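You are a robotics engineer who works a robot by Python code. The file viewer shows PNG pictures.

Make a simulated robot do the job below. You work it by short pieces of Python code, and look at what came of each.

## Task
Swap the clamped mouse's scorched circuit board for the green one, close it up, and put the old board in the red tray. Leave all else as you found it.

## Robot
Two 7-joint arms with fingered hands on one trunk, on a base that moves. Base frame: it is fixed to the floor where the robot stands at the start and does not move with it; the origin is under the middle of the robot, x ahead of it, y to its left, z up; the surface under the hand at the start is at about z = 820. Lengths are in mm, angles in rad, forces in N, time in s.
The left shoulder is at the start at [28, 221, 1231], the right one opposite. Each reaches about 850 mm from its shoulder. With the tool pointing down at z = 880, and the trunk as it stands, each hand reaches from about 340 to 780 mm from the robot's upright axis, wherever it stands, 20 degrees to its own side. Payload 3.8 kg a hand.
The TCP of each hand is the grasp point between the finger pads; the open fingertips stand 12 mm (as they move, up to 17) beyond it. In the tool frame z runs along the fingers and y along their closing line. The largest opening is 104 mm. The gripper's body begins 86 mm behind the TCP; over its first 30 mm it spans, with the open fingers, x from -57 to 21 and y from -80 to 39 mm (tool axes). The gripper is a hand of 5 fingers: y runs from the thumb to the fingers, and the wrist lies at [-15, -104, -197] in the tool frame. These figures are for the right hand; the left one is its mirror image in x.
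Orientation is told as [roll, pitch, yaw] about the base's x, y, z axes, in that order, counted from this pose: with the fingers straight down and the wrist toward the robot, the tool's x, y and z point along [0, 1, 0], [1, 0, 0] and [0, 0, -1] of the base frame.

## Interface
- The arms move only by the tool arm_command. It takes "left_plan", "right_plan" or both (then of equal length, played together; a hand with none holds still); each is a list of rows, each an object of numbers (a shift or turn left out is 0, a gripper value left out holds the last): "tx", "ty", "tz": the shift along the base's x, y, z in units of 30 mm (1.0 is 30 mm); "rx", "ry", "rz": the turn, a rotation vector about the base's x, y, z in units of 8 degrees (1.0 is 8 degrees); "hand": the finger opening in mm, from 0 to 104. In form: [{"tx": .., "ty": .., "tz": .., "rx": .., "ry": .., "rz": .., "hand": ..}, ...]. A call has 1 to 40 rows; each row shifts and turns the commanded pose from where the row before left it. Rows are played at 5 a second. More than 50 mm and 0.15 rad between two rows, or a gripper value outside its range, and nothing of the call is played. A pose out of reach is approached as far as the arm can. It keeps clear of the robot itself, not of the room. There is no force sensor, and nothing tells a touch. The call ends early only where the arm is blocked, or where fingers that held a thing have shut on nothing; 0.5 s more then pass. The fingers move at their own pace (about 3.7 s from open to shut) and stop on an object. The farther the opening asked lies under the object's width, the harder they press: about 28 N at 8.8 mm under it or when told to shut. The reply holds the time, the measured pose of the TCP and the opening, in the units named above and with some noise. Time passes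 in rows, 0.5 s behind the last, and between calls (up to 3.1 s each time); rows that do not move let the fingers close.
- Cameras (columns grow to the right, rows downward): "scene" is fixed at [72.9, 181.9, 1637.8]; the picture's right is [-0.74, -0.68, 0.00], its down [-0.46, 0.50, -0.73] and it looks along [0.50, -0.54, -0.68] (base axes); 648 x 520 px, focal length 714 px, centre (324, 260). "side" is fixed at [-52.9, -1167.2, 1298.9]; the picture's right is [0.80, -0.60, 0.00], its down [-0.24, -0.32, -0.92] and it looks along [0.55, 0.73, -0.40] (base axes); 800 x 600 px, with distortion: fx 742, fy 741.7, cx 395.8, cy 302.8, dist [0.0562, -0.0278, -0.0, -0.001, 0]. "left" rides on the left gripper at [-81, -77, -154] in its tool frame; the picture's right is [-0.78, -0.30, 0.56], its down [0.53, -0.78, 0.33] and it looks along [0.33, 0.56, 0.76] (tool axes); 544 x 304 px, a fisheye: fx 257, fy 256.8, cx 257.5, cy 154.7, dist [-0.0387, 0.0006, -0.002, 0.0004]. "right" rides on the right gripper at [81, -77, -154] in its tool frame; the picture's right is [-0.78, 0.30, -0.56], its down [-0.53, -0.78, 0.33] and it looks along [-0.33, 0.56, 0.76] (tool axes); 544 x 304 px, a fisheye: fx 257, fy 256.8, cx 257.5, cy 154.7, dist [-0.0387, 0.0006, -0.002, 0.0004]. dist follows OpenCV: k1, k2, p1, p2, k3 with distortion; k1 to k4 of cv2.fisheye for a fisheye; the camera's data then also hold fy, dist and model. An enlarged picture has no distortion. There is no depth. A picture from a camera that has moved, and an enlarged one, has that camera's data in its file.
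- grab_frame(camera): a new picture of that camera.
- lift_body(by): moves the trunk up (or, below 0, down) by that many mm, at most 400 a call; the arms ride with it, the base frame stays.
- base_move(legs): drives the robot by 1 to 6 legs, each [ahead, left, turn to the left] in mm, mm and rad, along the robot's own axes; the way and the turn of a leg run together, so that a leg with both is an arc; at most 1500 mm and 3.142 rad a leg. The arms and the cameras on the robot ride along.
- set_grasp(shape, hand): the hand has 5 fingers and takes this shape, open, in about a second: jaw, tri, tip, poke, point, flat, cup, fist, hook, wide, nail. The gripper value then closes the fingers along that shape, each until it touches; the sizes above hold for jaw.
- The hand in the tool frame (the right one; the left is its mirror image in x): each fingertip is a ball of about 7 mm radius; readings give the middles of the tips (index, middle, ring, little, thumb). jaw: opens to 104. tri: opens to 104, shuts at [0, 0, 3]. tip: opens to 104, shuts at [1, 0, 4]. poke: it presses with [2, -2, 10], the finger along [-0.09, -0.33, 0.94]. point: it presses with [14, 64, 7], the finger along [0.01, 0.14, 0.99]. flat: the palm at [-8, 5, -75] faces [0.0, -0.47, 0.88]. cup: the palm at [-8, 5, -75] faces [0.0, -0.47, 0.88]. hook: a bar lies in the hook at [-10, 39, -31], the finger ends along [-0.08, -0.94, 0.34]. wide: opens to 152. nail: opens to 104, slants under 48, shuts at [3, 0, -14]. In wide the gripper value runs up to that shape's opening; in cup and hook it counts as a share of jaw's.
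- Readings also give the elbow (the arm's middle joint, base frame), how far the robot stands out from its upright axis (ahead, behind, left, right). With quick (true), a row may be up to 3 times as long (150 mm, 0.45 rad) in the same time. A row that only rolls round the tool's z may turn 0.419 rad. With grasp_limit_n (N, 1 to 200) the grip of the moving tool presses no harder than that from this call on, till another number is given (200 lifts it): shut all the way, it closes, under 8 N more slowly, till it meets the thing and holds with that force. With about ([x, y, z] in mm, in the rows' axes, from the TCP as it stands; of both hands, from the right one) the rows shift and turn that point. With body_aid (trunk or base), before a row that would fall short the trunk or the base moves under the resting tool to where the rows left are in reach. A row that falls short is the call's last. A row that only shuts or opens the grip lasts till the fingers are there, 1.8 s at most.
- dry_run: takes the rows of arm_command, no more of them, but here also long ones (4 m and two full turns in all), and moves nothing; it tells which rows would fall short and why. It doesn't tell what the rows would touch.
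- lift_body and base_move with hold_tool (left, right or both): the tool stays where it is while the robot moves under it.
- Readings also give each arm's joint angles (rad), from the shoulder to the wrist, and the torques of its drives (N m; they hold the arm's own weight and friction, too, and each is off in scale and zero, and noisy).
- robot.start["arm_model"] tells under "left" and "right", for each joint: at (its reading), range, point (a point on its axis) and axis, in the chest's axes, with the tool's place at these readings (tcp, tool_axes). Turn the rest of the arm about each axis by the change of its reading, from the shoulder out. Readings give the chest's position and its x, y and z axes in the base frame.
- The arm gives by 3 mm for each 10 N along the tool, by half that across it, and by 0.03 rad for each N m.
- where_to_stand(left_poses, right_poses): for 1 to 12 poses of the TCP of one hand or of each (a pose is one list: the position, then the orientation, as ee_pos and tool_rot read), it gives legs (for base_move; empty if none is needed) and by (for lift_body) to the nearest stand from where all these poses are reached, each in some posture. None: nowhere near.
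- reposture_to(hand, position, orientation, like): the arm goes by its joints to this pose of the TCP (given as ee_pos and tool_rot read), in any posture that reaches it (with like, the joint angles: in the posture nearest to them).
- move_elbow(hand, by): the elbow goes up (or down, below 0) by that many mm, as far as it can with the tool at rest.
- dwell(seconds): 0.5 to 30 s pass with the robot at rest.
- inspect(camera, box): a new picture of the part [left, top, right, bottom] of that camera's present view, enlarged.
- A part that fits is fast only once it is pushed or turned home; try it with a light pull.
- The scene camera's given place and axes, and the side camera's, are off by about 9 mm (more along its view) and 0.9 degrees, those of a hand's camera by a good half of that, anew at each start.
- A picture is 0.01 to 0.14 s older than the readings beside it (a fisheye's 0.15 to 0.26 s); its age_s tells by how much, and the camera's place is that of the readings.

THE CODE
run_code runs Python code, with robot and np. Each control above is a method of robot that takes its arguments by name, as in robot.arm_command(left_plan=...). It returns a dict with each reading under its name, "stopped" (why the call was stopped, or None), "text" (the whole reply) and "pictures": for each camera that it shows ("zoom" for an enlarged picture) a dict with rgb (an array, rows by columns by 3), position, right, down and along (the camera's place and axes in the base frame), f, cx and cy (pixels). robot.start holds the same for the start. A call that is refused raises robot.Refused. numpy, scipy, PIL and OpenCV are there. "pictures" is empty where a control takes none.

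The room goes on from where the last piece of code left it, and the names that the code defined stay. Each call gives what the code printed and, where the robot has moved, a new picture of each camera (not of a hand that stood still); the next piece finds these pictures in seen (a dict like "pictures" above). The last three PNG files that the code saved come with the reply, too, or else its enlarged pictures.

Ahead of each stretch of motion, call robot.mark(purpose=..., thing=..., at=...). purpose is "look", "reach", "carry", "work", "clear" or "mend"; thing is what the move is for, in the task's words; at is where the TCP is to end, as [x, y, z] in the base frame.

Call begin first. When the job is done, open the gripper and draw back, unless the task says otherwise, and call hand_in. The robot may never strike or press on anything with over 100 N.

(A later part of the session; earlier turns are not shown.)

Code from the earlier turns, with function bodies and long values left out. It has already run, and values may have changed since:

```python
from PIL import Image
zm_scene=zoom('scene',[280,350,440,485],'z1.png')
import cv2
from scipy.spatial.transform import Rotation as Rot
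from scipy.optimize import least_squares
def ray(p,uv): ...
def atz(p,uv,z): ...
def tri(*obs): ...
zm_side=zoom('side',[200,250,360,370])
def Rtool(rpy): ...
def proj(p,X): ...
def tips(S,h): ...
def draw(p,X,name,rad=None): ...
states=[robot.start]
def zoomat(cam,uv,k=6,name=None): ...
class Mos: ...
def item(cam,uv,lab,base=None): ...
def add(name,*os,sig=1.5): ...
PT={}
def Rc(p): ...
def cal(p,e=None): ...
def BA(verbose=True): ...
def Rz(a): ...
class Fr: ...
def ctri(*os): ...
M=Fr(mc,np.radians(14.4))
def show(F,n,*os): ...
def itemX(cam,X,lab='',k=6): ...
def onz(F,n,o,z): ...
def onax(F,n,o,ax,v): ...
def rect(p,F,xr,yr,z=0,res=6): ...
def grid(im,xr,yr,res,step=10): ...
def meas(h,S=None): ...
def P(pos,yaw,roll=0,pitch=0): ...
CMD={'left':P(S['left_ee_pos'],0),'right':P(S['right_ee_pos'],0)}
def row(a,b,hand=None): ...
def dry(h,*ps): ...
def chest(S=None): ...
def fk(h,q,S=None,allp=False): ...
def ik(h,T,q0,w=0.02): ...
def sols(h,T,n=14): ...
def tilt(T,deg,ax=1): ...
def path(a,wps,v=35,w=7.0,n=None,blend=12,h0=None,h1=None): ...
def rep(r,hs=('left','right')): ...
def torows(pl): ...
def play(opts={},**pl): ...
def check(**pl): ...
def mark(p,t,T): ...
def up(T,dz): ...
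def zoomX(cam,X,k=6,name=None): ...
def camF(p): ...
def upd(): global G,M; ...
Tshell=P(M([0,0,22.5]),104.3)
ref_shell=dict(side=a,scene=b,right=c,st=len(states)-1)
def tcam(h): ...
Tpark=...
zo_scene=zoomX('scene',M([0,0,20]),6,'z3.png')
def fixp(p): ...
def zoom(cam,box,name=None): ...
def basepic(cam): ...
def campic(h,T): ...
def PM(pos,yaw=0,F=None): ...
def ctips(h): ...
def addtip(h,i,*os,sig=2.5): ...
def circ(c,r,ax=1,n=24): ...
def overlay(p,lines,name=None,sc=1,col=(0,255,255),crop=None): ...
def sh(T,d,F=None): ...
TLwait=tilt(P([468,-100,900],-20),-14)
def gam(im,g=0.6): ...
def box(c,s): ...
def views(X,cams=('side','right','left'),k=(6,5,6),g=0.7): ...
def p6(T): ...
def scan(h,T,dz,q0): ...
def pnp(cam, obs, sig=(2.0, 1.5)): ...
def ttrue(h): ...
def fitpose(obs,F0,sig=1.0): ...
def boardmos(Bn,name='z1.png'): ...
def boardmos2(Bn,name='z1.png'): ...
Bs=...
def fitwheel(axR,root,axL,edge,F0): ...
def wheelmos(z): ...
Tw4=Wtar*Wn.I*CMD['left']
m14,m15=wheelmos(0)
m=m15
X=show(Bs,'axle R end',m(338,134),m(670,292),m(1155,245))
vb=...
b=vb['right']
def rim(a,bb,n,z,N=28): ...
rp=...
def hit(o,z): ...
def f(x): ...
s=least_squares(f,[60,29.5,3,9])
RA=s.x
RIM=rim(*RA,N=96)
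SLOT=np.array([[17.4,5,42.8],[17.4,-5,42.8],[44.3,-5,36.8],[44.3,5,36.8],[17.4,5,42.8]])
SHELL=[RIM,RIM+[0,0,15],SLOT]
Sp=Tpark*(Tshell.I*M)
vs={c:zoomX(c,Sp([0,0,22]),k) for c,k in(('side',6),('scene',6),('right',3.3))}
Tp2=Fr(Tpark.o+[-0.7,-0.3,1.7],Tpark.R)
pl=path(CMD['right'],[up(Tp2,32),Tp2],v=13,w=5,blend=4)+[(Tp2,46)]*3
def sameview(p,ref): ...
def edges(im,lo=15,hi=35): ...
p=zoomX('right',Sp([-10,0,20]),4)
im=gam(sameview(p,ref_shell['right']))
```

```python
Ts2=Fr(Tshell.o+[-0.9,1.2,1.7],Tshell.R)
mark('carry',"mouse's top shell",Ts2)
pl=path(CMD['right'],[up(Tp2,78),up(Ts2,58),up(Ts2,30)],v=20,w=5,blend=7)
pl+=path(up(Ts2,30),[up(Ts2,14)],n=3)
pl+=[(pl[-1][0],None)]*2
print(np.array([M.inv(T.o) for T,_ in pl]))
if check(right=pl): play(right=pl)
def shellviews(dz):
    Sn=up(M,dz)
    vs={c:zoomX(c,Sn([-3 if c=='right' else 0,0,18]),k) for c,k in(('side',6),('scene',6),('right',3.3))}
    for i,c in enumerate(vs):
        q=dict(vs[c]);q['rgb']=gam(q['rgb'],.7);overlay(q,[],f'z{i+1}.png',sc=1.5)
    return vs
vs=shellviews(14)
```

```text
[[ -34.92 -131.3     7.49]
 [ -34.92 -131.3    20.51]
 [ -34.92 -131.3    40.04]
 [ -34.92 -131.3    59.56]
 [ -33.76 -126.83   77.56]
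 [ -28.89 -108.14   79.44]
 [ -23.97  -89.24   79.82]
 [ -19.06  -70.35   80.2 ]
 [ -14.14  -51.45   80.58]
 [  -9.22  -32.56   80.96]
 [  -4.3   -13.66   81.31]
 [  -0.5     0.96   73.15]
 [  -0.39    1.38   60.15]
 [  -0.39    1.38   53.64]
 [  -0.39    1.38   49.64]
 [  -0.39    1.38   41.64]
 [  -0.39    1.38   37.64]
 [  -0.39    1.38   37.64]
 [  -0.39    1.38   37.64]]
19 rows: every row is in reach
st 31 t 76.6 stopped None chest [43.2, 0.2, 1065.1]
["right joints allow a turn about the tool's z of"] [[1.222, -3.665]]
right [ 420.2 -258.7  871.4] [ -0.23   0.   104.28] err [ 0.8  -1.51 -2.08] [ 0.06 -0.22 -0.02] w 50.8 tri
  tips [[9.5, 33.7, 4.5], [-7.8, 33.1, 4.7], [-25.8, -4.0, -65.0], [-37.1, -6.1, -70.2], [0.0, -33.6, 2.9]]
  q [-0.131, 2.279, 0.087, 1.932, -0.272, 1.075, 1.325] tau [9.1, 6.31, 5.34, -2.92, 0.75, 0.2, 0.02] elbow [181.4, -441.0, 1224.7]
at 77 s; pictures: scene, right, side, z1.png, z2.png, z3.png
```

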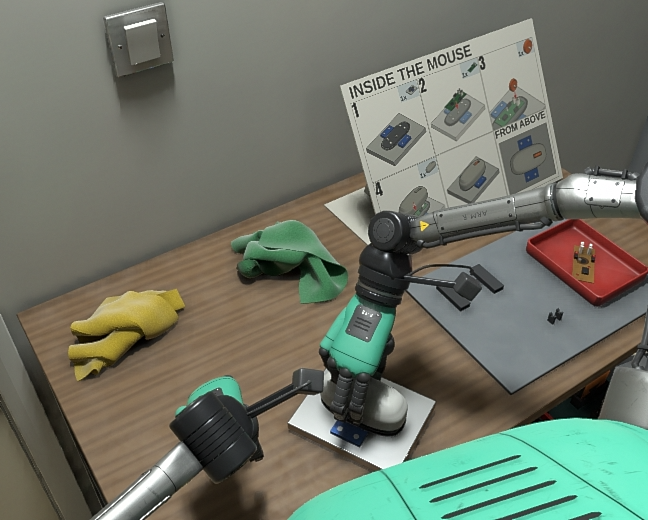

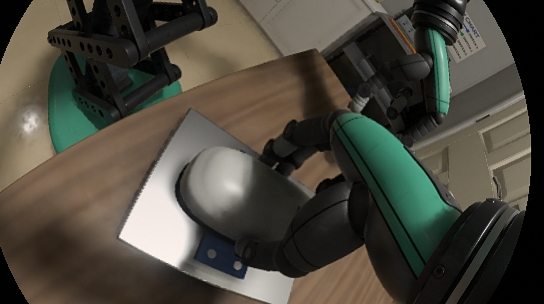

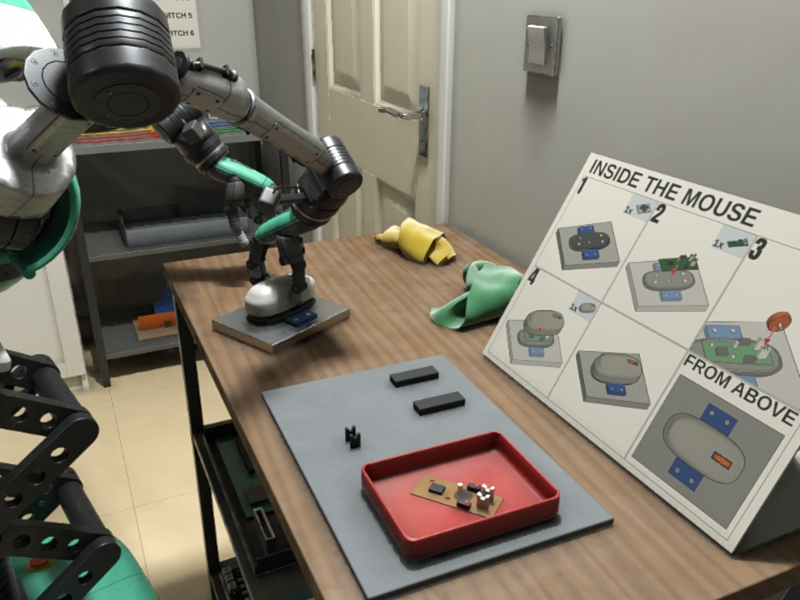

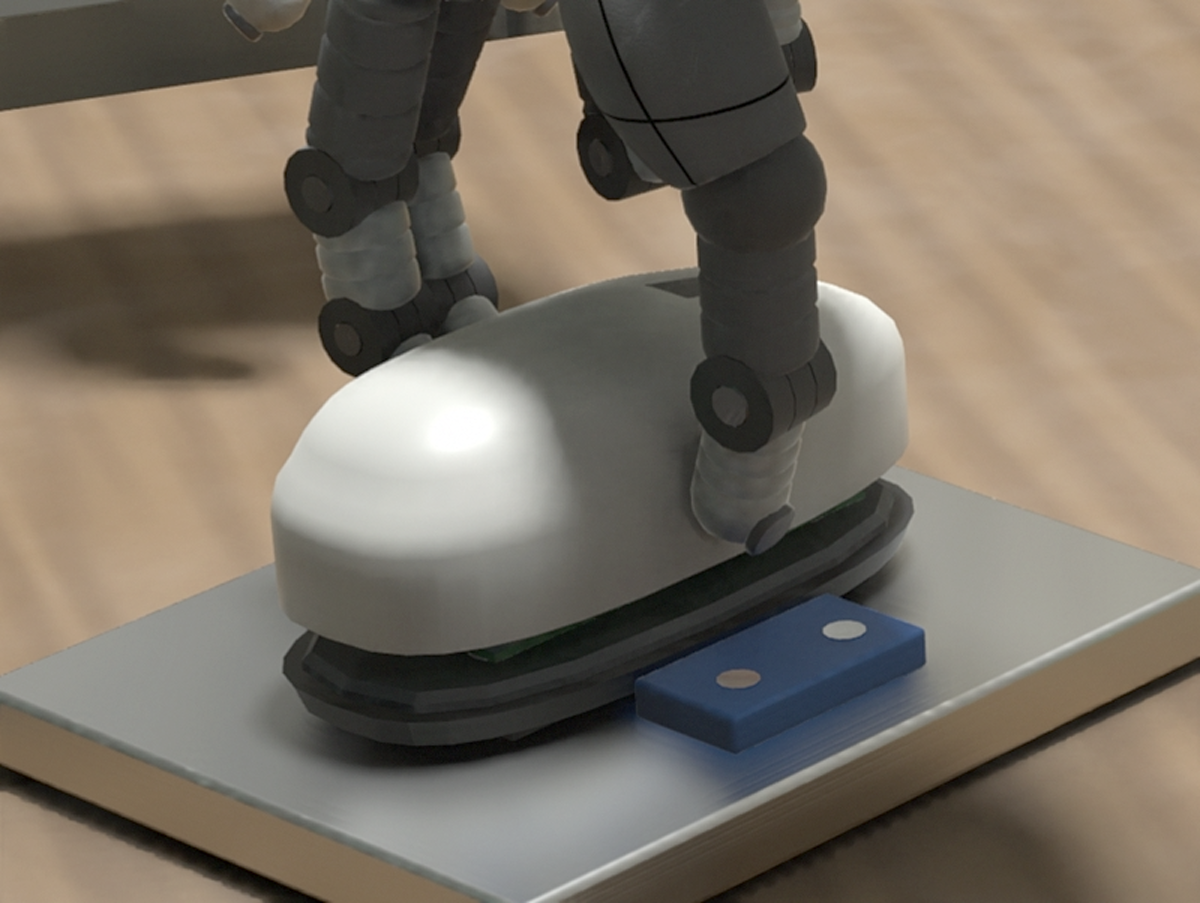

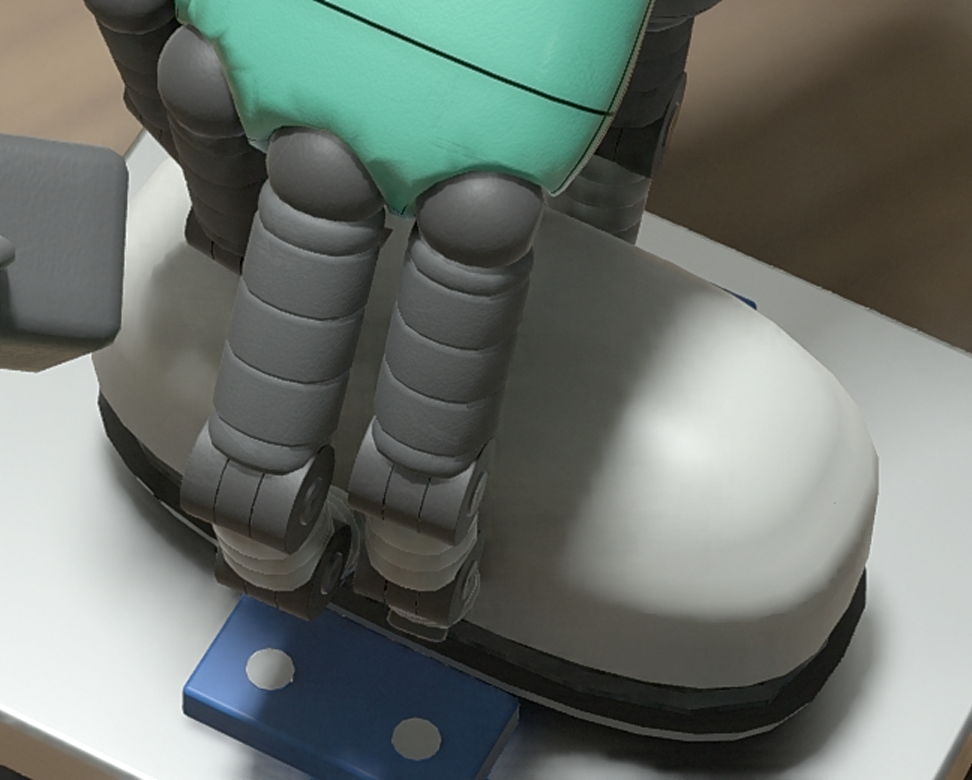

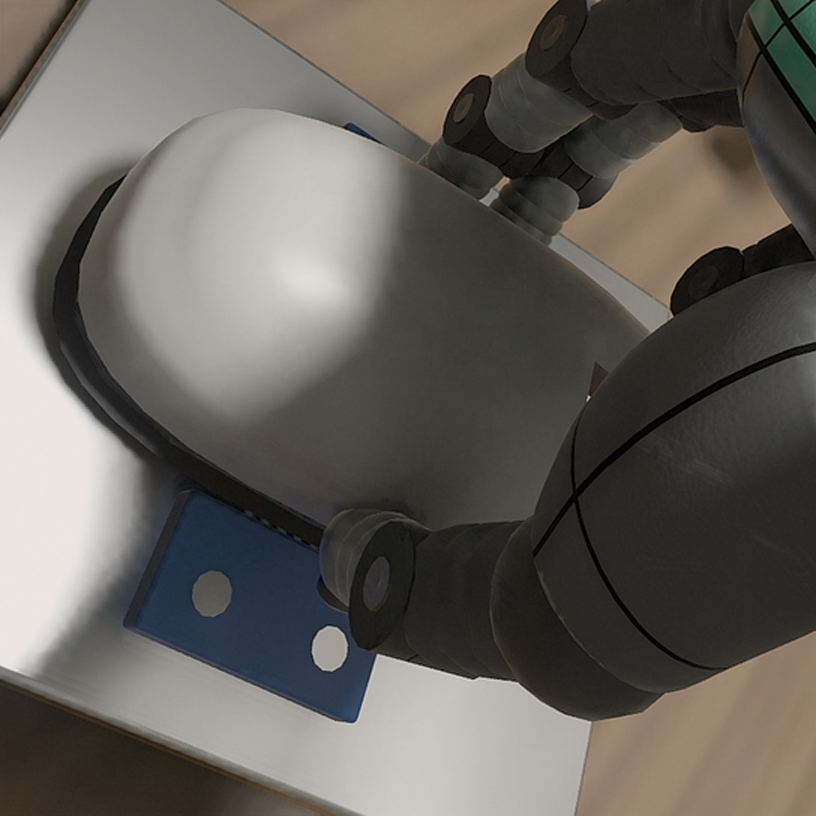

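```python
from scipy.ndimage import map_coordinates, gaussian_filter
def u15(p,x,y): return p,((x+.5)/1.5-.5,(y+.5)/1.5-.5)
pnp('right',[(PT['s_RR'],u15(vs['right'],212,594)),(PT['s_FR'],u15(vs['right'],329.5,649))])
def rimat(deg):
    t=np.radians(deg);a,b,n,z=60,29.8,2.74,9.0;return np.c_[a*np.sign(np.cos(t))*np.abs(np.cos(t))**(2/n),b*np.sign(np.sin(t))*np.abs(np.sin(t))**(2/n),np.full(len(t),z)]
def findedge(p,X,X2,R=12):
    q=cal(p);g=gaussian_filter(np.log(p['rgb'].astype(float).mean(2)+8),0.8);a=proj(q,X);d=proj(q,X2)-a;d/=np.linalg.norm(d,axis=1)[:,None];n=np.c_[-d[:,1],d[:,0]]
    s=np.arange(-R,R+.01,.25);out=[];st=[]
    for ai,di,ni in zip(a,d,n):
        v=np.mean([map_coordinates(g,(ai+k*di+s[:,None]*ni)[:,::-1].T,order=1,mode='nearest') for k in(-2,-1,0,1,2)],0)
        gr=-np.gradient(v);j=gr.argmax();out.append(ai+s[j]*ni);st.append(gr[j]*4)
    return np.array(out),n,np.array(st)
ANG={'side':np.r_[np.arange(165,262,4.),np.arange(296,322,3.)],'scene':np.r_[np.arange(30,54,3.),np.arange(104,176,4.)],'right':np.arange(150,262,4.)}
MOD={}
for c,ref in(('side',zm_side),('scene',zm_scene),('right',ref_shell['right'])):
    uv,n,st=findedge(ref,M(rimat(ANG[c])),M(rimat(ANG[c]+.5)),6)
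    MOD[c]=np.array([hit((ref,u),9.0) for u in uv]);print(c,np.linalg.norm(MOD[c]-rimat(ANG[c]),axis=1),st)
def fitshell(vs,F0,R=14):
    F=F0
    for it in range(3):
        E={c:findedge(vs[c],F(MOD[c]),F(MOD[c]+rimat(ANG[c]+.5)-rimat(ANG[c])),R if it==0 else 5) for c in vs}
        Q={c:cal(vs[c]) for c in vs}
        def mk(x): return F0*Fr(x[:3],Rot.from_rotvec(np.radians(x[3:])).as_matrix())
        def f(x): 
            T=mk(x);return np.concatenate([((proj(Q[c],T(MOD[c]))-E[c][0])*E[c][1]).sum(1) for c in vs])
        s=least_squares(f,np.zeros(6),loss='cauchy',f_scale=1);F=mk(s.x)
    print(s.fun,np.sqrt(np.diag(np.linalg.pinv(s.jac.T@s.jac))));return F
Sn=fitshell(vs,up(M,13));print(M.I*Sn,M.inv(Sn([0,0,9])))
for i,c in enumerate(vs):
    q=dict(vs[c]);q['rgb']=gam(q['rgb'],.7);overlay(q,[Sn(MOD[c]),Sn(SLOT)],f'z{i+1}.png',sc=1.2)
```

```text
pnp right 31 [-0.23 -0.04 -0.1   0.04  0.89 -0.06] res [ 0.11  0.23 -0.11 -0.17]
side [2.43 0.41 0.   0.   0.31 0.   0.32 0.33 0.33 0.5  0.33 0.5  0.33 0.   0.   0.17 0.17 0.   0.   0.33 0.33 0.5  0.5  0.33 0.66 0.81 0.64 0.47 0.62 0.9  1.01
 0.96 3.06 2.77] [0.   0.02 0.14 0.16 0.2  0.23 0.26 0.27 0.31 0.28 0.27 0.23 0.24 0.24 0.25 0.26 0.25 0.24 0.26 0.26 0.28 0.32 0.38 0.39 0.4  0.2  0.16 0.13 0.1  0.07 0.04
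 0.02 0.01 0.  ]
scene [2.15 2.17 1.19 2.22 2.15 0.09 0.19 0.19 0.29 0.59 0.69 0.78 0.88 0.98 0.98 1.07 1.07 1.07 1.16 0.86 0.85 0.56 0.18 0.09 0.   0.26] [ 0.   -0.   -0.    0.    0.    0.03  0.15  0.23  0.16  0.63  0.53  0.53  0.52  0.55  0.61  0.58  0.66  0.65  0.59  0.65  0.58  0.44  0.38  0.31  0.23  0.22]
right [0.69 0.93 1.21 0.79 0.93 1.01 1.15 1.14 0.93 1.02 0.79 0.46 0.51 0.37 0.05 0.05 0.14 0.18 0.23 0.37 0.23 0.28 0.32 0.18 0.28 0.19 0.14 0.19] [0.05 0.04 0.02 0.1  0.19 0.17 0.15 0.19 0.26 0.32 0.34 0.37 0.42 0.48 0.51 0.5  0.46 0.48 0.47 0.46 0.48 0.49 0.48 0.51 0.48 0.5  0.58 0.61]
[ 2.49 -2.38  5.65  1.18 -1.96 -1.96 -0.73 -1.04 -0.86 -0.2  -0.79 -0.38 -0.72 -1.07 -0.4   0.02 -0.07  0.61  0.79  0.48  0.67  0.37  0.58  1.3   0.52 -0.51
 -0.68 -0.58 -1.2  -2.55  2.13  5.6   0.65  2.95  1.14  1.09 -9.14  0.44 -8.93 -4.99 -4.01 -3.51 -2.3  -1.03 -1.05 -0.58 -0.14  0.03  0.68  1.31  1.17  2.5
  2.56  2.58  3.33  2.79  2.72  1.13  1.76  3.41  3.29  1.05  3.53  5.24 -0.79  0.19 -0.07 -0.27 -0.34 -0.31 -0.09 -0.4  -0.24 -0.84 -0.19 -0.03 -0.36  0.08
  0.29  0.28  0.28  0.3   0.34  0.15  0.48  0.33  0.45  0.09] [0.12 0.19 0.17 0.37 0.22 0.23]
Fr([-0.92  2.49 13.44], rpy_deg [ 5.1  -0.14  0.45]) [-0.94  1.69 22.4 ]
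at 77 s; pictures: z1.png, z2.png, z3.png
```

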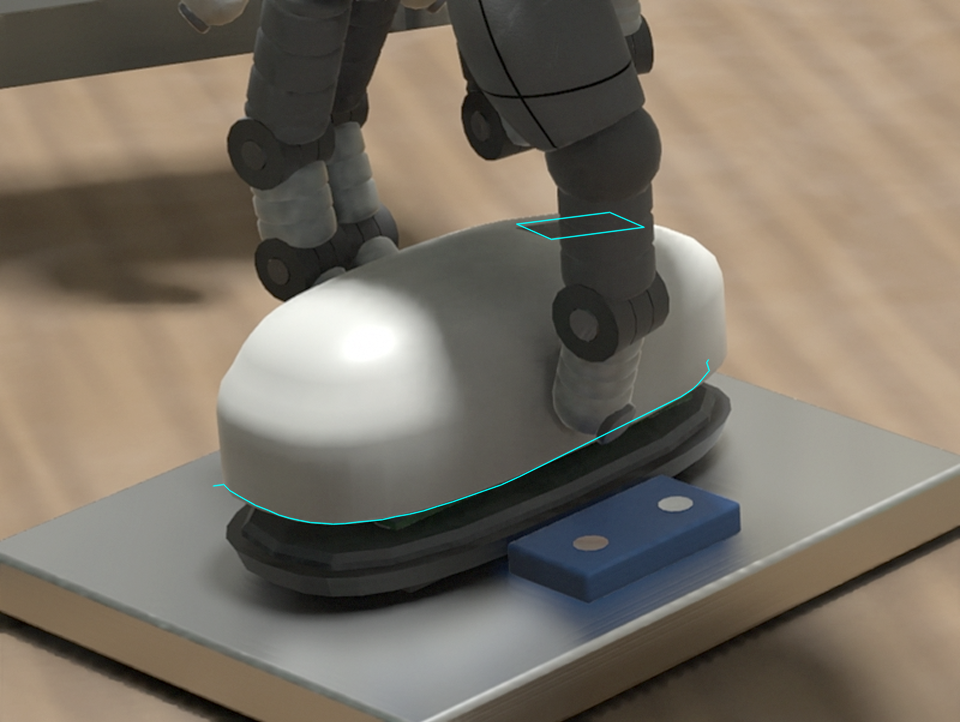

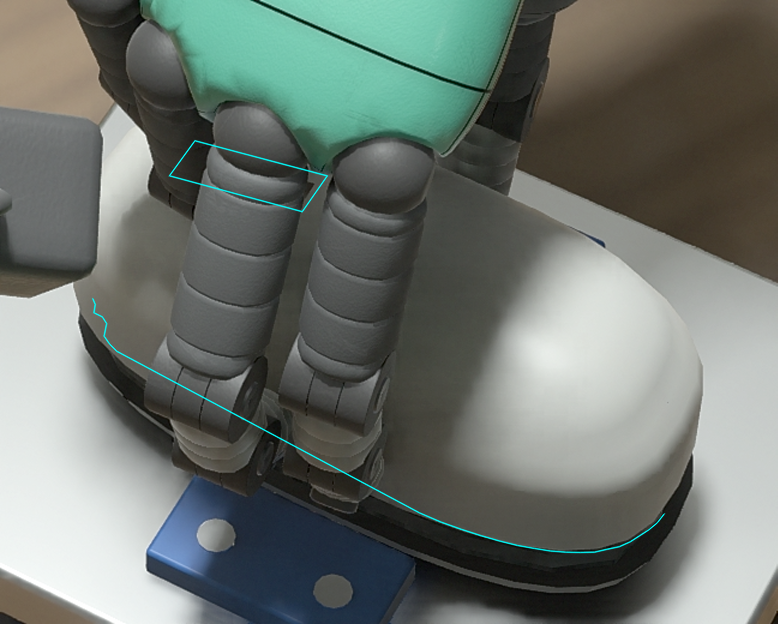

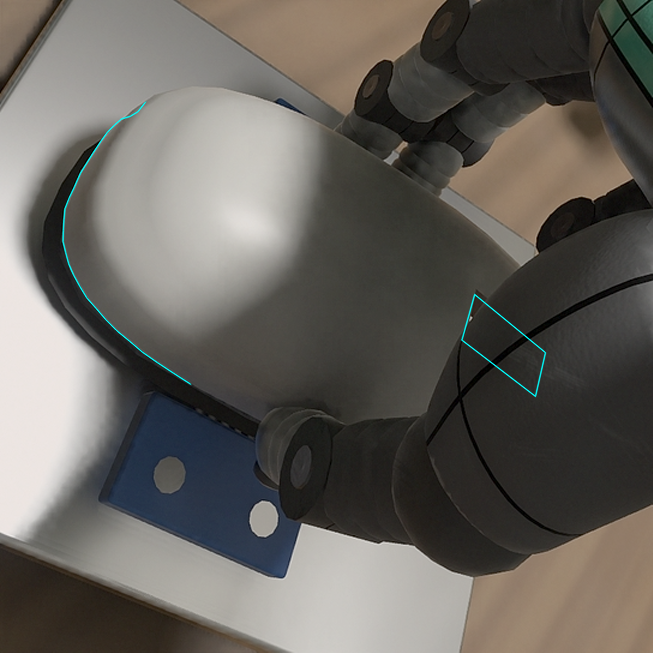

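```python
def impl(X):
    r=(np.abs(X[:,0]/60)**2.74+np.abs(X[:,1]/29.8)**2.74)**(1/2.74);return (r**2.6+(np.maximum(X[:,2]-23,0)/21.5)**2.6)**(1/2.6)
def refine(p,a,n,R,sign=None):
    g=gaussian_filter(np.log(p['rgb'].astype(float)+8),(0.8,0.8,0));s=np.arange(-R,R+.01,.25);d=np.array([n[1],-n[0]])
    v=np.array([np.mean([map_coordinates(g[...,ch],(a+k*d+s[:,None]*n)[:,::-1].T,order=1,mode='nearest') for k in(-2,-1,0,1,2)],0) for ch in range(3)])
    gr=np.linalg.norm(np.gradient(v,axis=1),axis=0);j=gr.argmax();return a+s[j]*n,gr[j]*4
SIL={'side':(zm_side,[[(226,330),(224,295)],[(233,263),(250,236),(270,218)],[(305,201),(330,191)],[(380,172),(410,163),(445,157)],[(548,169),(565,179)],[(577,208),(578,250)]]),
'scene':(zm_scene,[[(400,140),(412,146)],[(455,168),(475,187),(495,209)],[(506,238),(505,262)],[(174,180),(176,197)]]),
'right':(ref_shell['right'],[[(100,80),(130,64),(175,57),(215,63),(255,75)],[(445,192),(480,220),(500,238)]])}
SP={}
for c,(ref,lines) in SIL.items():
    out=[]
    for Ln in lines:
        for a,b in zip(Ln[:-1],Ln[1:]):
            a=np.array(a,float);b=np.array(b,float);d=(b-a)/np.linalg.norm(b-a);n=np.array([-d[1],d[0]])
            for t in(.15,.5,.85):
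                u,st=refine(ref,a+(b-a)*t,n,4)
                o,dd=ray(cal(ref),u);o=M.inv(o);dd=dd@M.R;X=o+dd*(-(o-[0,0,25])@dd+np.arange(-80,80,.5))[:,None];X=X[X[:,2]>9];v=impl(X)
                if st>.05: out.append((X[v.argmin()],n))
    SP[c]=out
def onray(o,X):
    oo,d=ray(cal(o[0]),o[1]);oo=M.inv(oo);d=d@M.R;return oo+d*((X-oo)@d)
CORN={'side':onray((zm_side,(435,166)),SLOT[0]),'scene':onray((zm_scene,(300,134)),SLOT[1]),'right':onray((ref_shell['right'],(470,279)),SLOT[0])}
OK={'side':(ANG['side']>176)&(ANG['side']<306),'scene':ANG['scene']>100,'right':ANG['right']>165}
def fitshell2(vs,F0,corn={}):
    F=F0;Q={c:cal(vs[c]) for c in vs}
    for it in range(3):
        R=9 if it==0 else 4;D=[]
        for c in vs:
            uv,n,st=findedge(vs[c],F(MOD[c]),F(MOD[c]+rimat(ANG[c]+.5)-rimat(ANG[c])),R);k=OK[c]&(st>.05);D.append((c,MOD[c][k],uv[k],n[k]))
            X=np.array([x for x,_ in SP[c]]);n=np.array([n for _,n in SP[c]]);e=[refine(vs[c],a,ni,R) for a,ni in zip(proj(Q[c],F(X)),n)]
            k=np.array([s>.04 for _,s in e]);D.append((c,X[k],np.array([u for u,_ in e])[k],n[k]))
        def mk(x): return F0*Fr(x[:3],Rot.from_rotvec(np.radians(x[3:])).as_matrix())
        def parts(x):
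            T=mk(x);return [((proj(Q[c],T(X))-uv)*n).sum(1) for c,X,uv,n in D]+[proj(Q[c],T(CORN[c]))[0]-corn[c][1] for c in corn]
        s=least_squares(lambda x:np.concatenate(parts(x)),np.zeros(6),loss='soft_l1' if it==0 else 'cauchy',f_scale=1);F=mk(s.x)
    for p in parts(s.x): print(p.round(1))
    print(M.I*F,'rim centre',M.inv(F([0,0,9])));return F
Sn=fitshell2(vs,up(M,13),{'side':u15(vs['side'],645,285),'scene':u15(vs['scene'],391,229),'right':u15(vs['right'],595,361)})
pl_=zoomX('left',M([0,0,22]),4.5);q=dict(pl_);overlay(q,[Sn(RIM),M(RIM),Sn(SLOT),[PT['s_RL'],PT['s_FL']]],'z1.png',sc=2);
```

```text
[-0.3 -0.3 -0.5 -0.2 -0.7 -0.4 -0.3 -0.2 -0.2 -0.1 -0.5 -0.2  0.1 -0.2  0.1  0.4  0.2  0.2 -0.  -0.   0.5  0.2 -0.2  0.   0.3 -3.8]
[ 0.9  0.   0.6 -0.  -0.1 -0.1 -0.3 -0.3  0.2 -0.4  0.1  0.1 -2.2 -1.9 -1.4 -0.7 -0.4 -0.9  0.5  0.8  0.3  0.7  0.5  2.5]
[ 0.3  0.5  0.4  0.4  0.5  0.5  0.6  0.7  0.9  1.1  1.4  1.2  2.1  0.5 -0.2  0.6 -0.8 -0.2]
[-3.2 -3.5 -3.8 -3.5 -4.7 -3.3 -2.9 -3.4  1.7 -2.9 -2.5]
[ 3.7 -3.  -2.8 -2.6 -2.5 -2.3 -2.1 -0.4 -0.4  0.1  2.5  2.9  3.5  4.8  5.   6.   6.   5.9  6.9  6.8  6.7  4.1  5.   6.1]
[2.3 3.  2.5 5.2 5.4 5.3 5.3 3.8 4.  3.7 3.2 3.4 3.2]
[ 2.5 -0.1]
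[ 3.7 -1.6]
[1.4 7.9]
Fr([ 0.05 -0.05 12.15], rpy_deg [ 0.03 -0.2   0.98]) rim centre [ 0.01 -0.05 21.15]
at 77 s; pictures: z1.png
```

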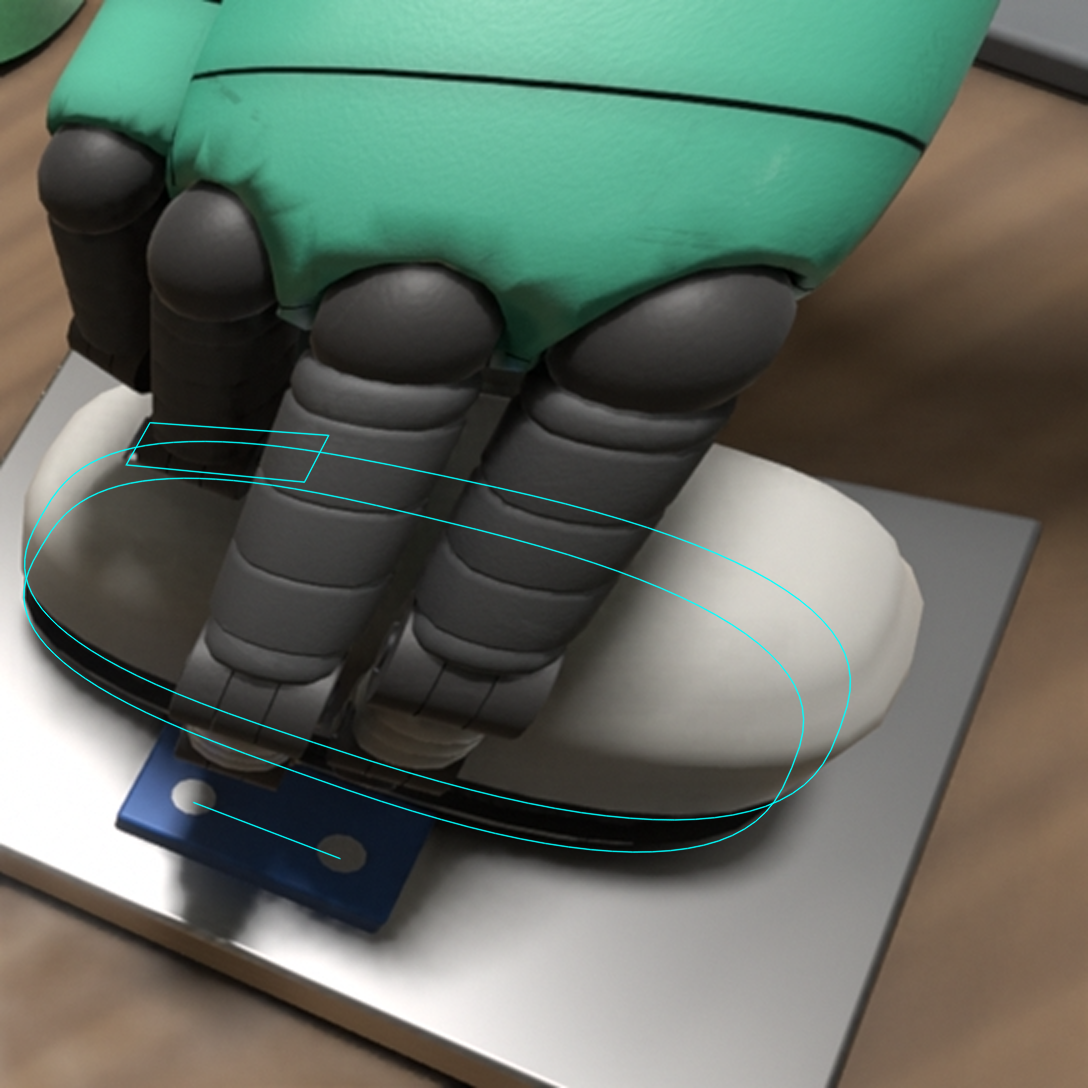

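```python
ref=ref_shell['right'];old=cal(ref);fixp(ref)
def redo(X): return np.array([onray((ref,proj(old,M(x))[0]),x) for x in np.atleast_2d(X)])
uv,n,st=findedge(ref,M(rimat(ANG['right'])),M(rimat(ANG['right']+.5)),7)
MOD['right']=np.array([hit((ref,u),9.0) for u in uv]);print(np.linalg.norm(MOD['right']-rimat(ANG['right']),axis=1))
SP['right']=[(redo(x)[0],n) for x,n in SP['right']];CORN['right']=redo(CORN['right'])[0]
corn={'side':u15(vs['side'],645,285),'scene':u15(vs['scene'],391,229),'right':u15(vs['right'],595,361)}
Sn=fitshell2(vs,up(M,12.5),corn)
MOD['scene']=rimat(ANG['scene'])
Sn=fitshell2(vs,up(M,12.5),corn)
```

```text
[1.48 0.46 0.91 0.4  0.19 0.   0.19 0.09 0.09 0.14 0.05 0.05 0.   0.23 0.05 0.05 0.09 0.09 0.09 0.09 0.27 0.23 0.41 0.46 0.46 0.65 0.74 0.7 ]
[ 0.1  0.1 -0.1  0.1 -0.4 -0.1 -0.1 -0.3 -0.  -0.  -0.5 -0.3  0.  -0.2  0.   0.3 -0.2 -0.2 -0.2 -0.2  0.3  0.  -0.3 -0.  -0.  -3.6]
[-0.4 -1.3 -0.6 -0.9 -1.2 -1.2 -1.  -1.  -0.7 -0.8 -0.3 -0.3 -2.5 -2.  -1.8 -1.  -0.5 -1.   0.6  1.1  0.6  0.9  0.9  2.9]
[ 3.9  3.9  3.9  3.8  3.8  3.8  3.8  3.8  3.5  3.8  3.8  3.8  2.3  0.8  1.1 -0.9 -1.9]
[-2.2  0.  -0.   0.7 -0.1 -0.2  0.  -0.2 -0.2 -0. ]
[-0.8 -0.6 -0.8 -0.8 -0.6 -0.6 -0.6 -0.3 -0.8 -0.3 -0.   0.   0.   0.3  0.3  0.6  0.3  0.6  0.3  0.6  0.6  0.5  0.3 -0.5]
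[0.9 1.2 0.9 1.1 0.9 1.6 1.1 1.1 1.3 1.1 0.7 0.9 0.6 0.9 0.9 0.9]
[ 2.1 -0.1]
[1.5 0.2]
[-0.8  1.9]
Fr([ 0.42  0.66 11.88], rpy_deg [ 0.19 -0.31  0.66]) rim centre [ 0.37  0.63 20.88]
[ 0.   0.  -0.2  0.2 -0.3 -0.3 -0.  -0.3 -0.  -0.  -0.5 -0.3 -0.  -0.3 -0.   0.2 -0.  -0.  -0.3 -0.3  0.2 -0.  -0.3 -0.  -0.  -3.5]
[-0.3 -1.3 -0.5 -0.7 -1.  -1.2 -1.  -1.  -0.7 -1.  -0.5 -0.5 -2.5 -2.2 -1.7 -1.2 -0.7 -1.2  0.6  1.1  0.6  0.8  0.8  2.8]
[ 2.3  2.3  1.8  1.6  1.6  0.8  1.1  0.8  0.   0.8  0.  -0.2  0.3 -0.2  0.   0.5 -1.   0.5]
[ 0.3 -0.2 -0.4  0.6 -0.2 -0.5  0.  -0.2 -0.5  0. ]
[-0.8 -0.5 -1.  -0.8 -0.8 -0.5 -0.8 -0.5 -0.8 -0.3 -0.  -0.   0.2  0.2  0.2  0.7  0.5  0.5  0.5  0.7  0.5  0.5  0.5 -0.3]
[1.  1.3 0.7 1.2 1.  1.5 1.2 1.2 1.2 1.2 0.7 1.  0.7 0.8 0.7 0.7]
[ 2.3 -0.2]
[ 1.7 -0.1]
[-0.7  2. ]
Fr([ 0.43  0.64 11.91], rpy_deg [ 0.23 -0.32  0.64]) rim centre [ 0.38  0.61 20.91]
at 77 s; pictures: none, as the robot has not moved
```

```python
Ts3=M*Sn.I*CMD['right'];print(M.I*Ts3)
mark('carry',"mouse's top shell",Ts3)
pl=path(CMD['right'],[up(Ts3,8),up(Ts3,-0.5)],v=2.5,w=1,blend=0);pl+=[(pl[-1][0],None)]
tau_free=np.array(states[-1]['right_joint torques'])
if check(right=pl): play(right=pl)
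def screws(vs):
    p=vs['right'];g=p['rgb'].astype(float);ob=[]
    for n in('s_RR','s_FR'):
        u=proj(cal(p),PT[n])[0];x0,y0=int(u[0])-30,int(u[1])-30;c=g[y0:y0+60,x0:x0+60]
        mk=((c[...,0]>0.8*c[...,2])&(c[...,0]>25)).astype(np.uint8);k,lab,stt,cen=cv2.connectedComponentsWithStats(mk);j=lab[30,30]
        ok=j>0 and stt[j,2]<42 and stt[j,3]<46;print(n,stt[j],ok)
        if ok: ob.append((PT[n],(p,cen[j]+[x0,y0])))
    pnp('right',ob,sig=(1.5,1.0))
def force(h,tau0):
    q=np.array(states[-1][h+'_joint angles']);T=fk(h,q);J=np.array([(fk(h,q+1e-4*e).o-T.o)/1e-4/1000 for e in np.eye(7)])
    w=1/np.array([.4,.4,.3,.3,.08,.08,.04]);return np.linalg.lstsq(J*w[:,None],(np.array(states[-1][h+'_joint torques'])-tau0)*w,rcond=None)[0]
vs=shellviews(0);screws(vs);Sn=fitshell2(vs,up(M,0.7));print(M.I*ttrue('right'),force('right',tau_free))
```

```text
Fr([-0.66  0.85 25.73], rpy_deg [-179.76   -0.32  179.11])
8 rows: every row is in reach
st 32 t 78.5 stopped None chest [42.9, 0.3, 1065.1]
["right joints allow a turn about the tool's z of"] [[1.222, -3.665]]
right [ 420.3 -259.3  860.9] [  0.29   0.17 103.71] err [ 1.04 -1.52 -0.16] [ 0.07 -0.01  0.05] w 50.8 tri
  tips [[9.5, 33.7, 4.5], [-7.8, 33.1, 4.7], [-25.8, -4.0, -65.0], [-37.1, -6.1, -70.2], [0.0, -33.6, 2.9]]
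  q [-0.162, 2.281, 0.089, 1.932, -0.278, 1.051, 1.321] tau [8.65, 6.75, 5.27, -3.0, 0.61, 0.13, -0.02] elbow [183.9, -441.0, 1221.3]
s_RR [ 15  10  27  32 666] True
s_FR [ 16  18  42  24 374] False
pnp right 32 [-0.38  0.19 -0.14  0.56  0.97 -0.27] res [0.08 0.13]
[-0.4  0.1 -0.1  0.2 -0.1 -0.1 -0.1 -0.3  0.7 -0.3 -0.5 -0.3 -0.3 -0.3 -0.   0.2 -0.   0.   0.   0.3  0.5  0.3 -0.3 -0.  -0.  -0.5]
[-1.4 -1.4 -0.7  0.  -0.2 -0.5 -0.3 -0.3  0.2 -0.1  0.7  0.2 -1.3 -1.3 -1.3 -0.8 -0.3 -0.3  0.7  0.7  0.7  0.3  0.3  1.3]
[-4.2 -4.2  1.5  1.5  1.3  0.5  0.8  0.5  0.3  0.1  0.1 -0.4  0.1 -0.6 -0.1  0.4 -0.3  1. ]
[-0.4 -0.1 -0.4 -0.2 -0.6 -0.6 -0.8 -1.3 -0.3 -0. ]
[-0.3 -0.5 -0.5 -0.5 -0.5 -0.5 -0.5 -0.2  0.3  0.3  0.5  0.8 -1.4 -1.4 -1.7 -0.9 -1.2 -1.2 -0.9 -0.7  1.1  0.8  0.8  0.6]
[1.3 1.  1.  1.1 1.6 2.1 1.5 1.5 1.5 1.3 0.2 0.5 0.2 0.2 0.5 0.2]
Fr([0.24 0.13 0.82], rpy_deg [-0.35  0.23  0.65]) rim centre [0.28 0.19 9.82]
Fr([ 0.62 -0.3  25.44], rpy_deg [-179.8    -0.34  179.24]) [ 0.27 -0.28 -0.87]
at 79 s; pictures: scene, right, side, z1.png, z2.png, z3.png
```

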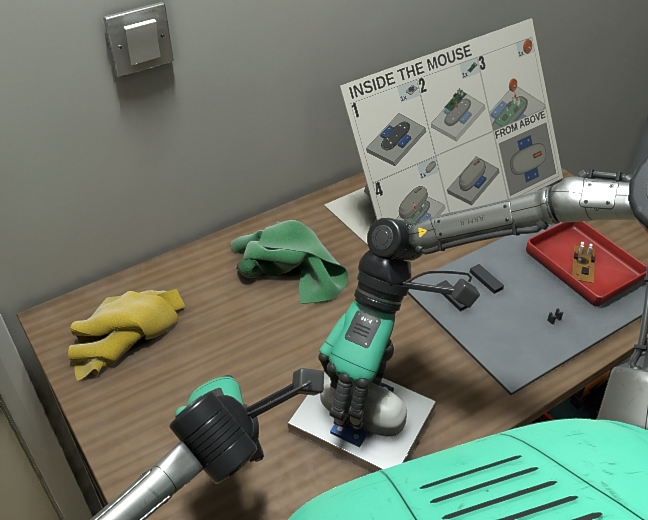

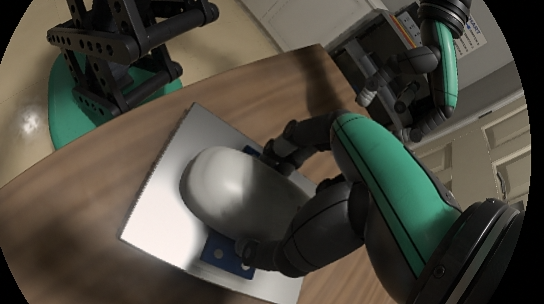

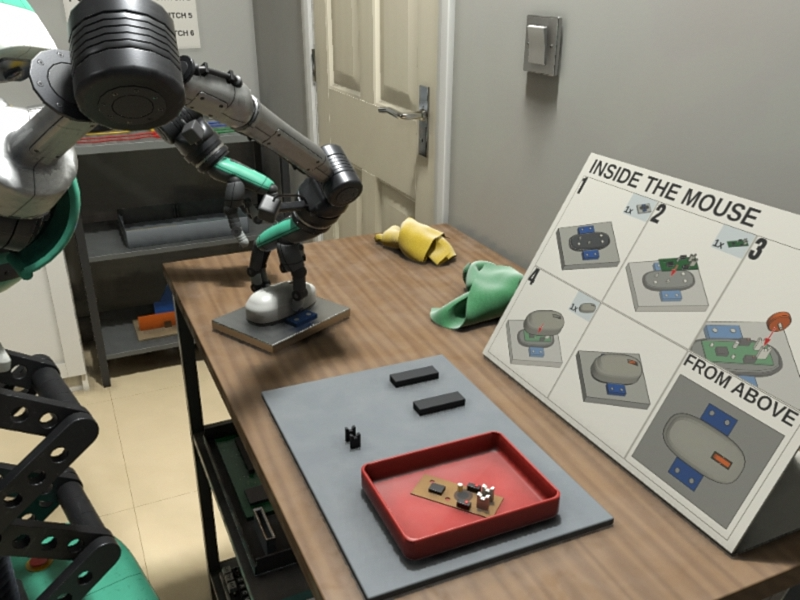

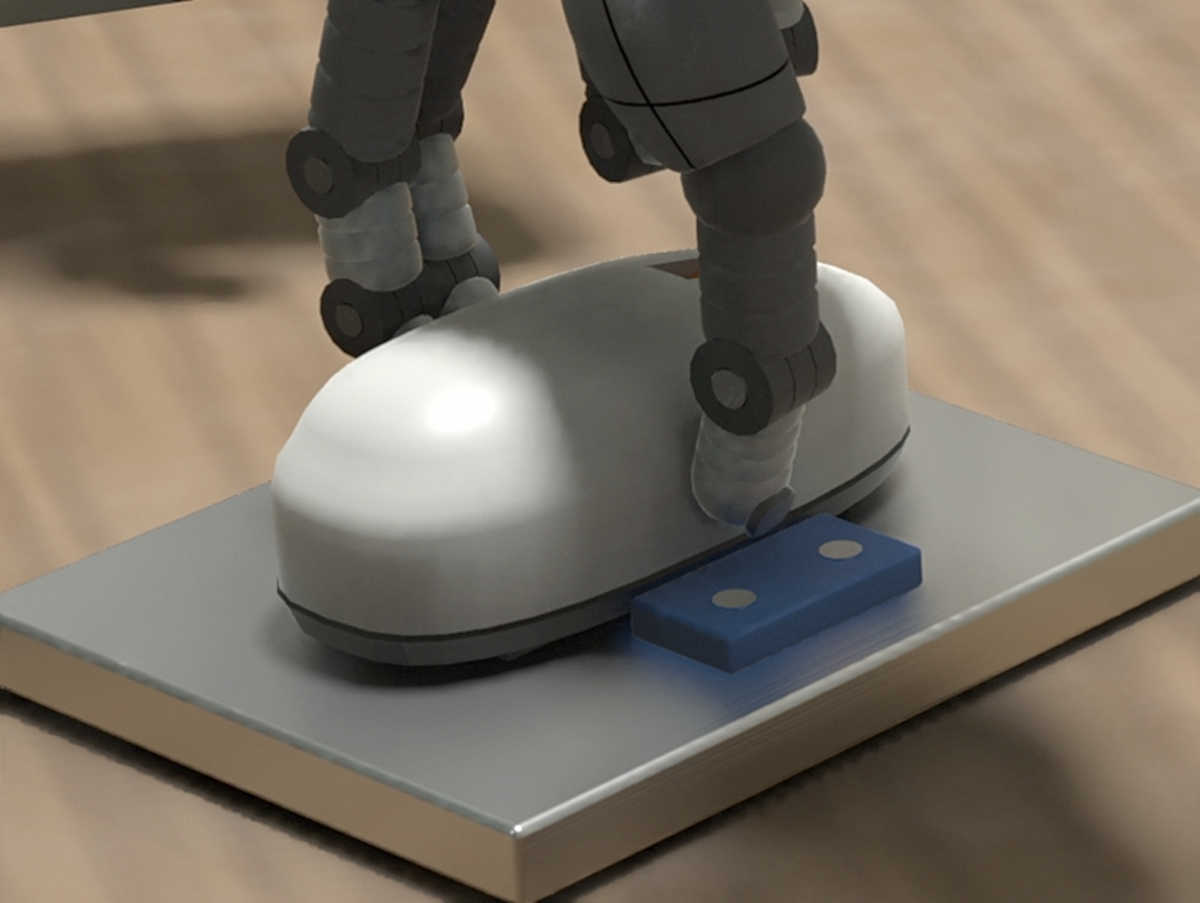

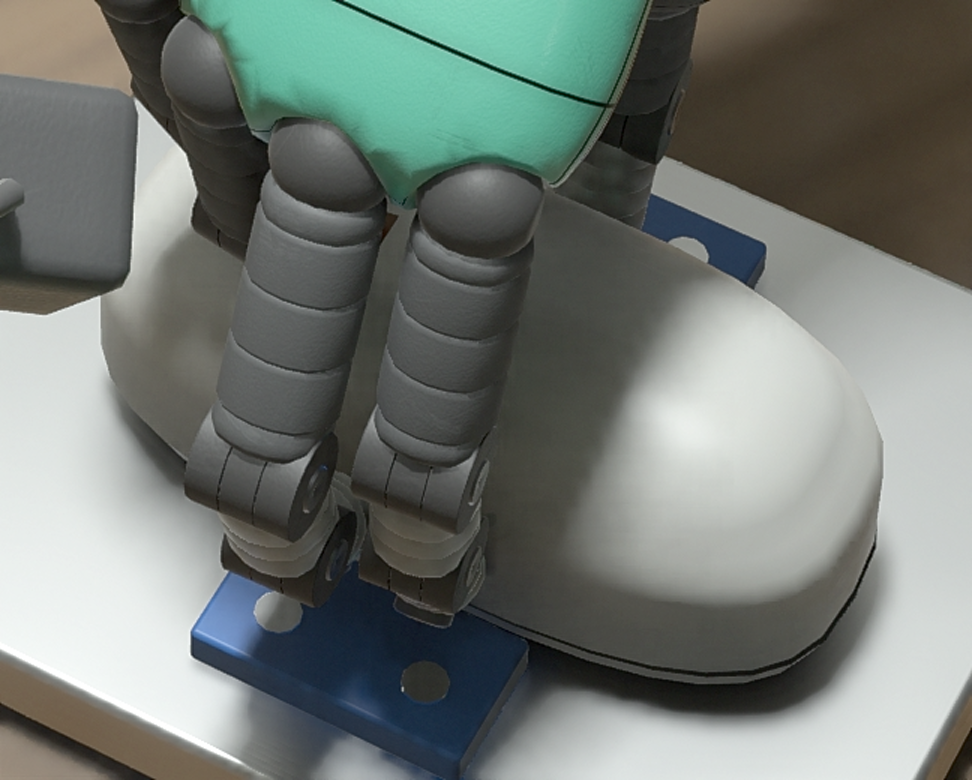

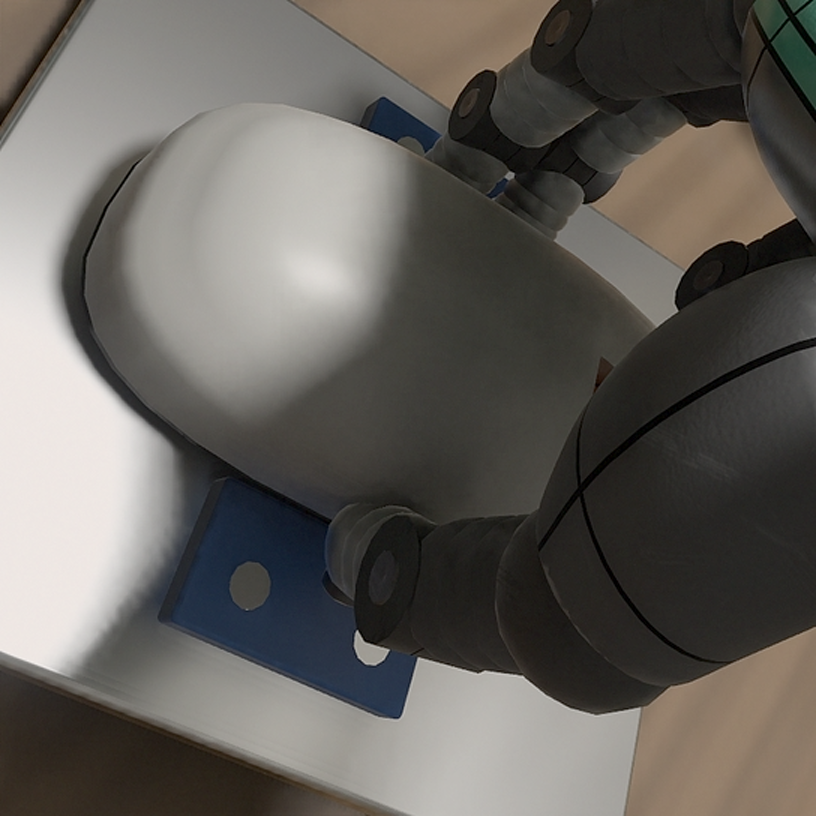

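```python
T0=CMD['right'];Ts4=Fr(T0.o+M.R@[-0.2,-0.1,-5.0],Rz(np.radians(-0.5))@T0.R)
mark('work',"mouse's top shell",Ts4)
tau0=(tau_free+np.array(states[-1]['right_joint torques']))/2
play(right=path(T0,[Ts4],n=4)+[(Ts4,None)]*2)
vs=shellviews(0);screws(vs);Sn=fitshell2(vs,up(M,0.2));print(M.I*ttrue('right'),M.I*CMD['right'],force('right',tau0))
```

```text
st 33 t 79.8 stopped None chest [41.8, 0.7, 1065.1]
["right joints allow a turn about the tool's z of"] [[1.222, -3.665]]
right [ 420.5 -258.   860.2] [  0.23   0.17 103.25] err [ 1.41 -0.08  4.14] [ 0.08 -0.07  0.09] w 50.7 tri
  tips [[9.5, 33.7, 4.5], [-7.8, 33.1, 4.7], [-25.8, -4.0, -65.0], [-37.1, -6.1, -70.2], [0.2, -33.4, 2.8]]
  q [-0.164, 2.278, 0.086, 1.934, -0.276, 1.044, 1.323] tau [6.09, 6.44, 3.65, -1.7, 0.05, -0.39, -0.12] elbow [188.3, -440.5, 1219.9]
s_RR [ 12  11  27  32 676] True
s_FR [   0    0   60   60 3088] False
pnp right 33 [-0.28  0.34 -0.18  1.01  0.74 -0.14] res [0.13 0.1 ]
[ 0.2  0.5  0.   0.1  0.1  0.1 -0.1 -0.3  0.4 -0.3 -0.3 -0.5  0.  -0.2  0.   0.1 -0.2 -0.2 -0.2  0.1  0.1 -0.2  0.1  0.5  0.5  0.5]
[ 0.5 -0.2  0.1  0.9  0.9  0.7  0.8  0.8  1.3  1.   1.2  1.  -0.5 -0.8 -0.5 -0.   0.3  0.   0.   0.1 -0.4 -0.6 -0.6 -0.8]
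[-2.1 -2.6 -3.4 -3.6 -4.1 -4.4 -4.4 -4.4  0.6 -4.4  0.7 -4.3 -4.3 -3.5 -2.2 -1.9 -0.9 -0.1]
[ 0.3  0.6  0.3  1.   0.9  1.1  0.9 -0.2  0.6  0.8]
[ 1.6  0.8  1.   1.3  0.8  1.   0.8  0.5  0.3  0.8  0.3  0.3  0.   0.   0.   0.   0.   0.   0.   0.   0.   0.  -0.2 -0. ]
[-1.7 -1.5 -2.  -2.  -2.5 -2.  -2.  -2.  -2.  -2.3 -2.2 -2.2 -2.2 -2.2 -1.9 -2.2]
Fr([ 0.22 -0.22 -0.23], rpy_deg [-0.59  0.04  0.57]) rim centre [ 0.22 -0.13  8.76]
Fr([ 0.87  0.11 21.77], rpy_deg [-179.9    -0.18  178.84]) Fr([-0.86  0.75 20.23], rpy_deg [-179.76   -0.32  178.61]) [ 0.86  1.34 -9.22]
at 80 s; pictures: scene, side, z1.png, z2.png, z3.png
```

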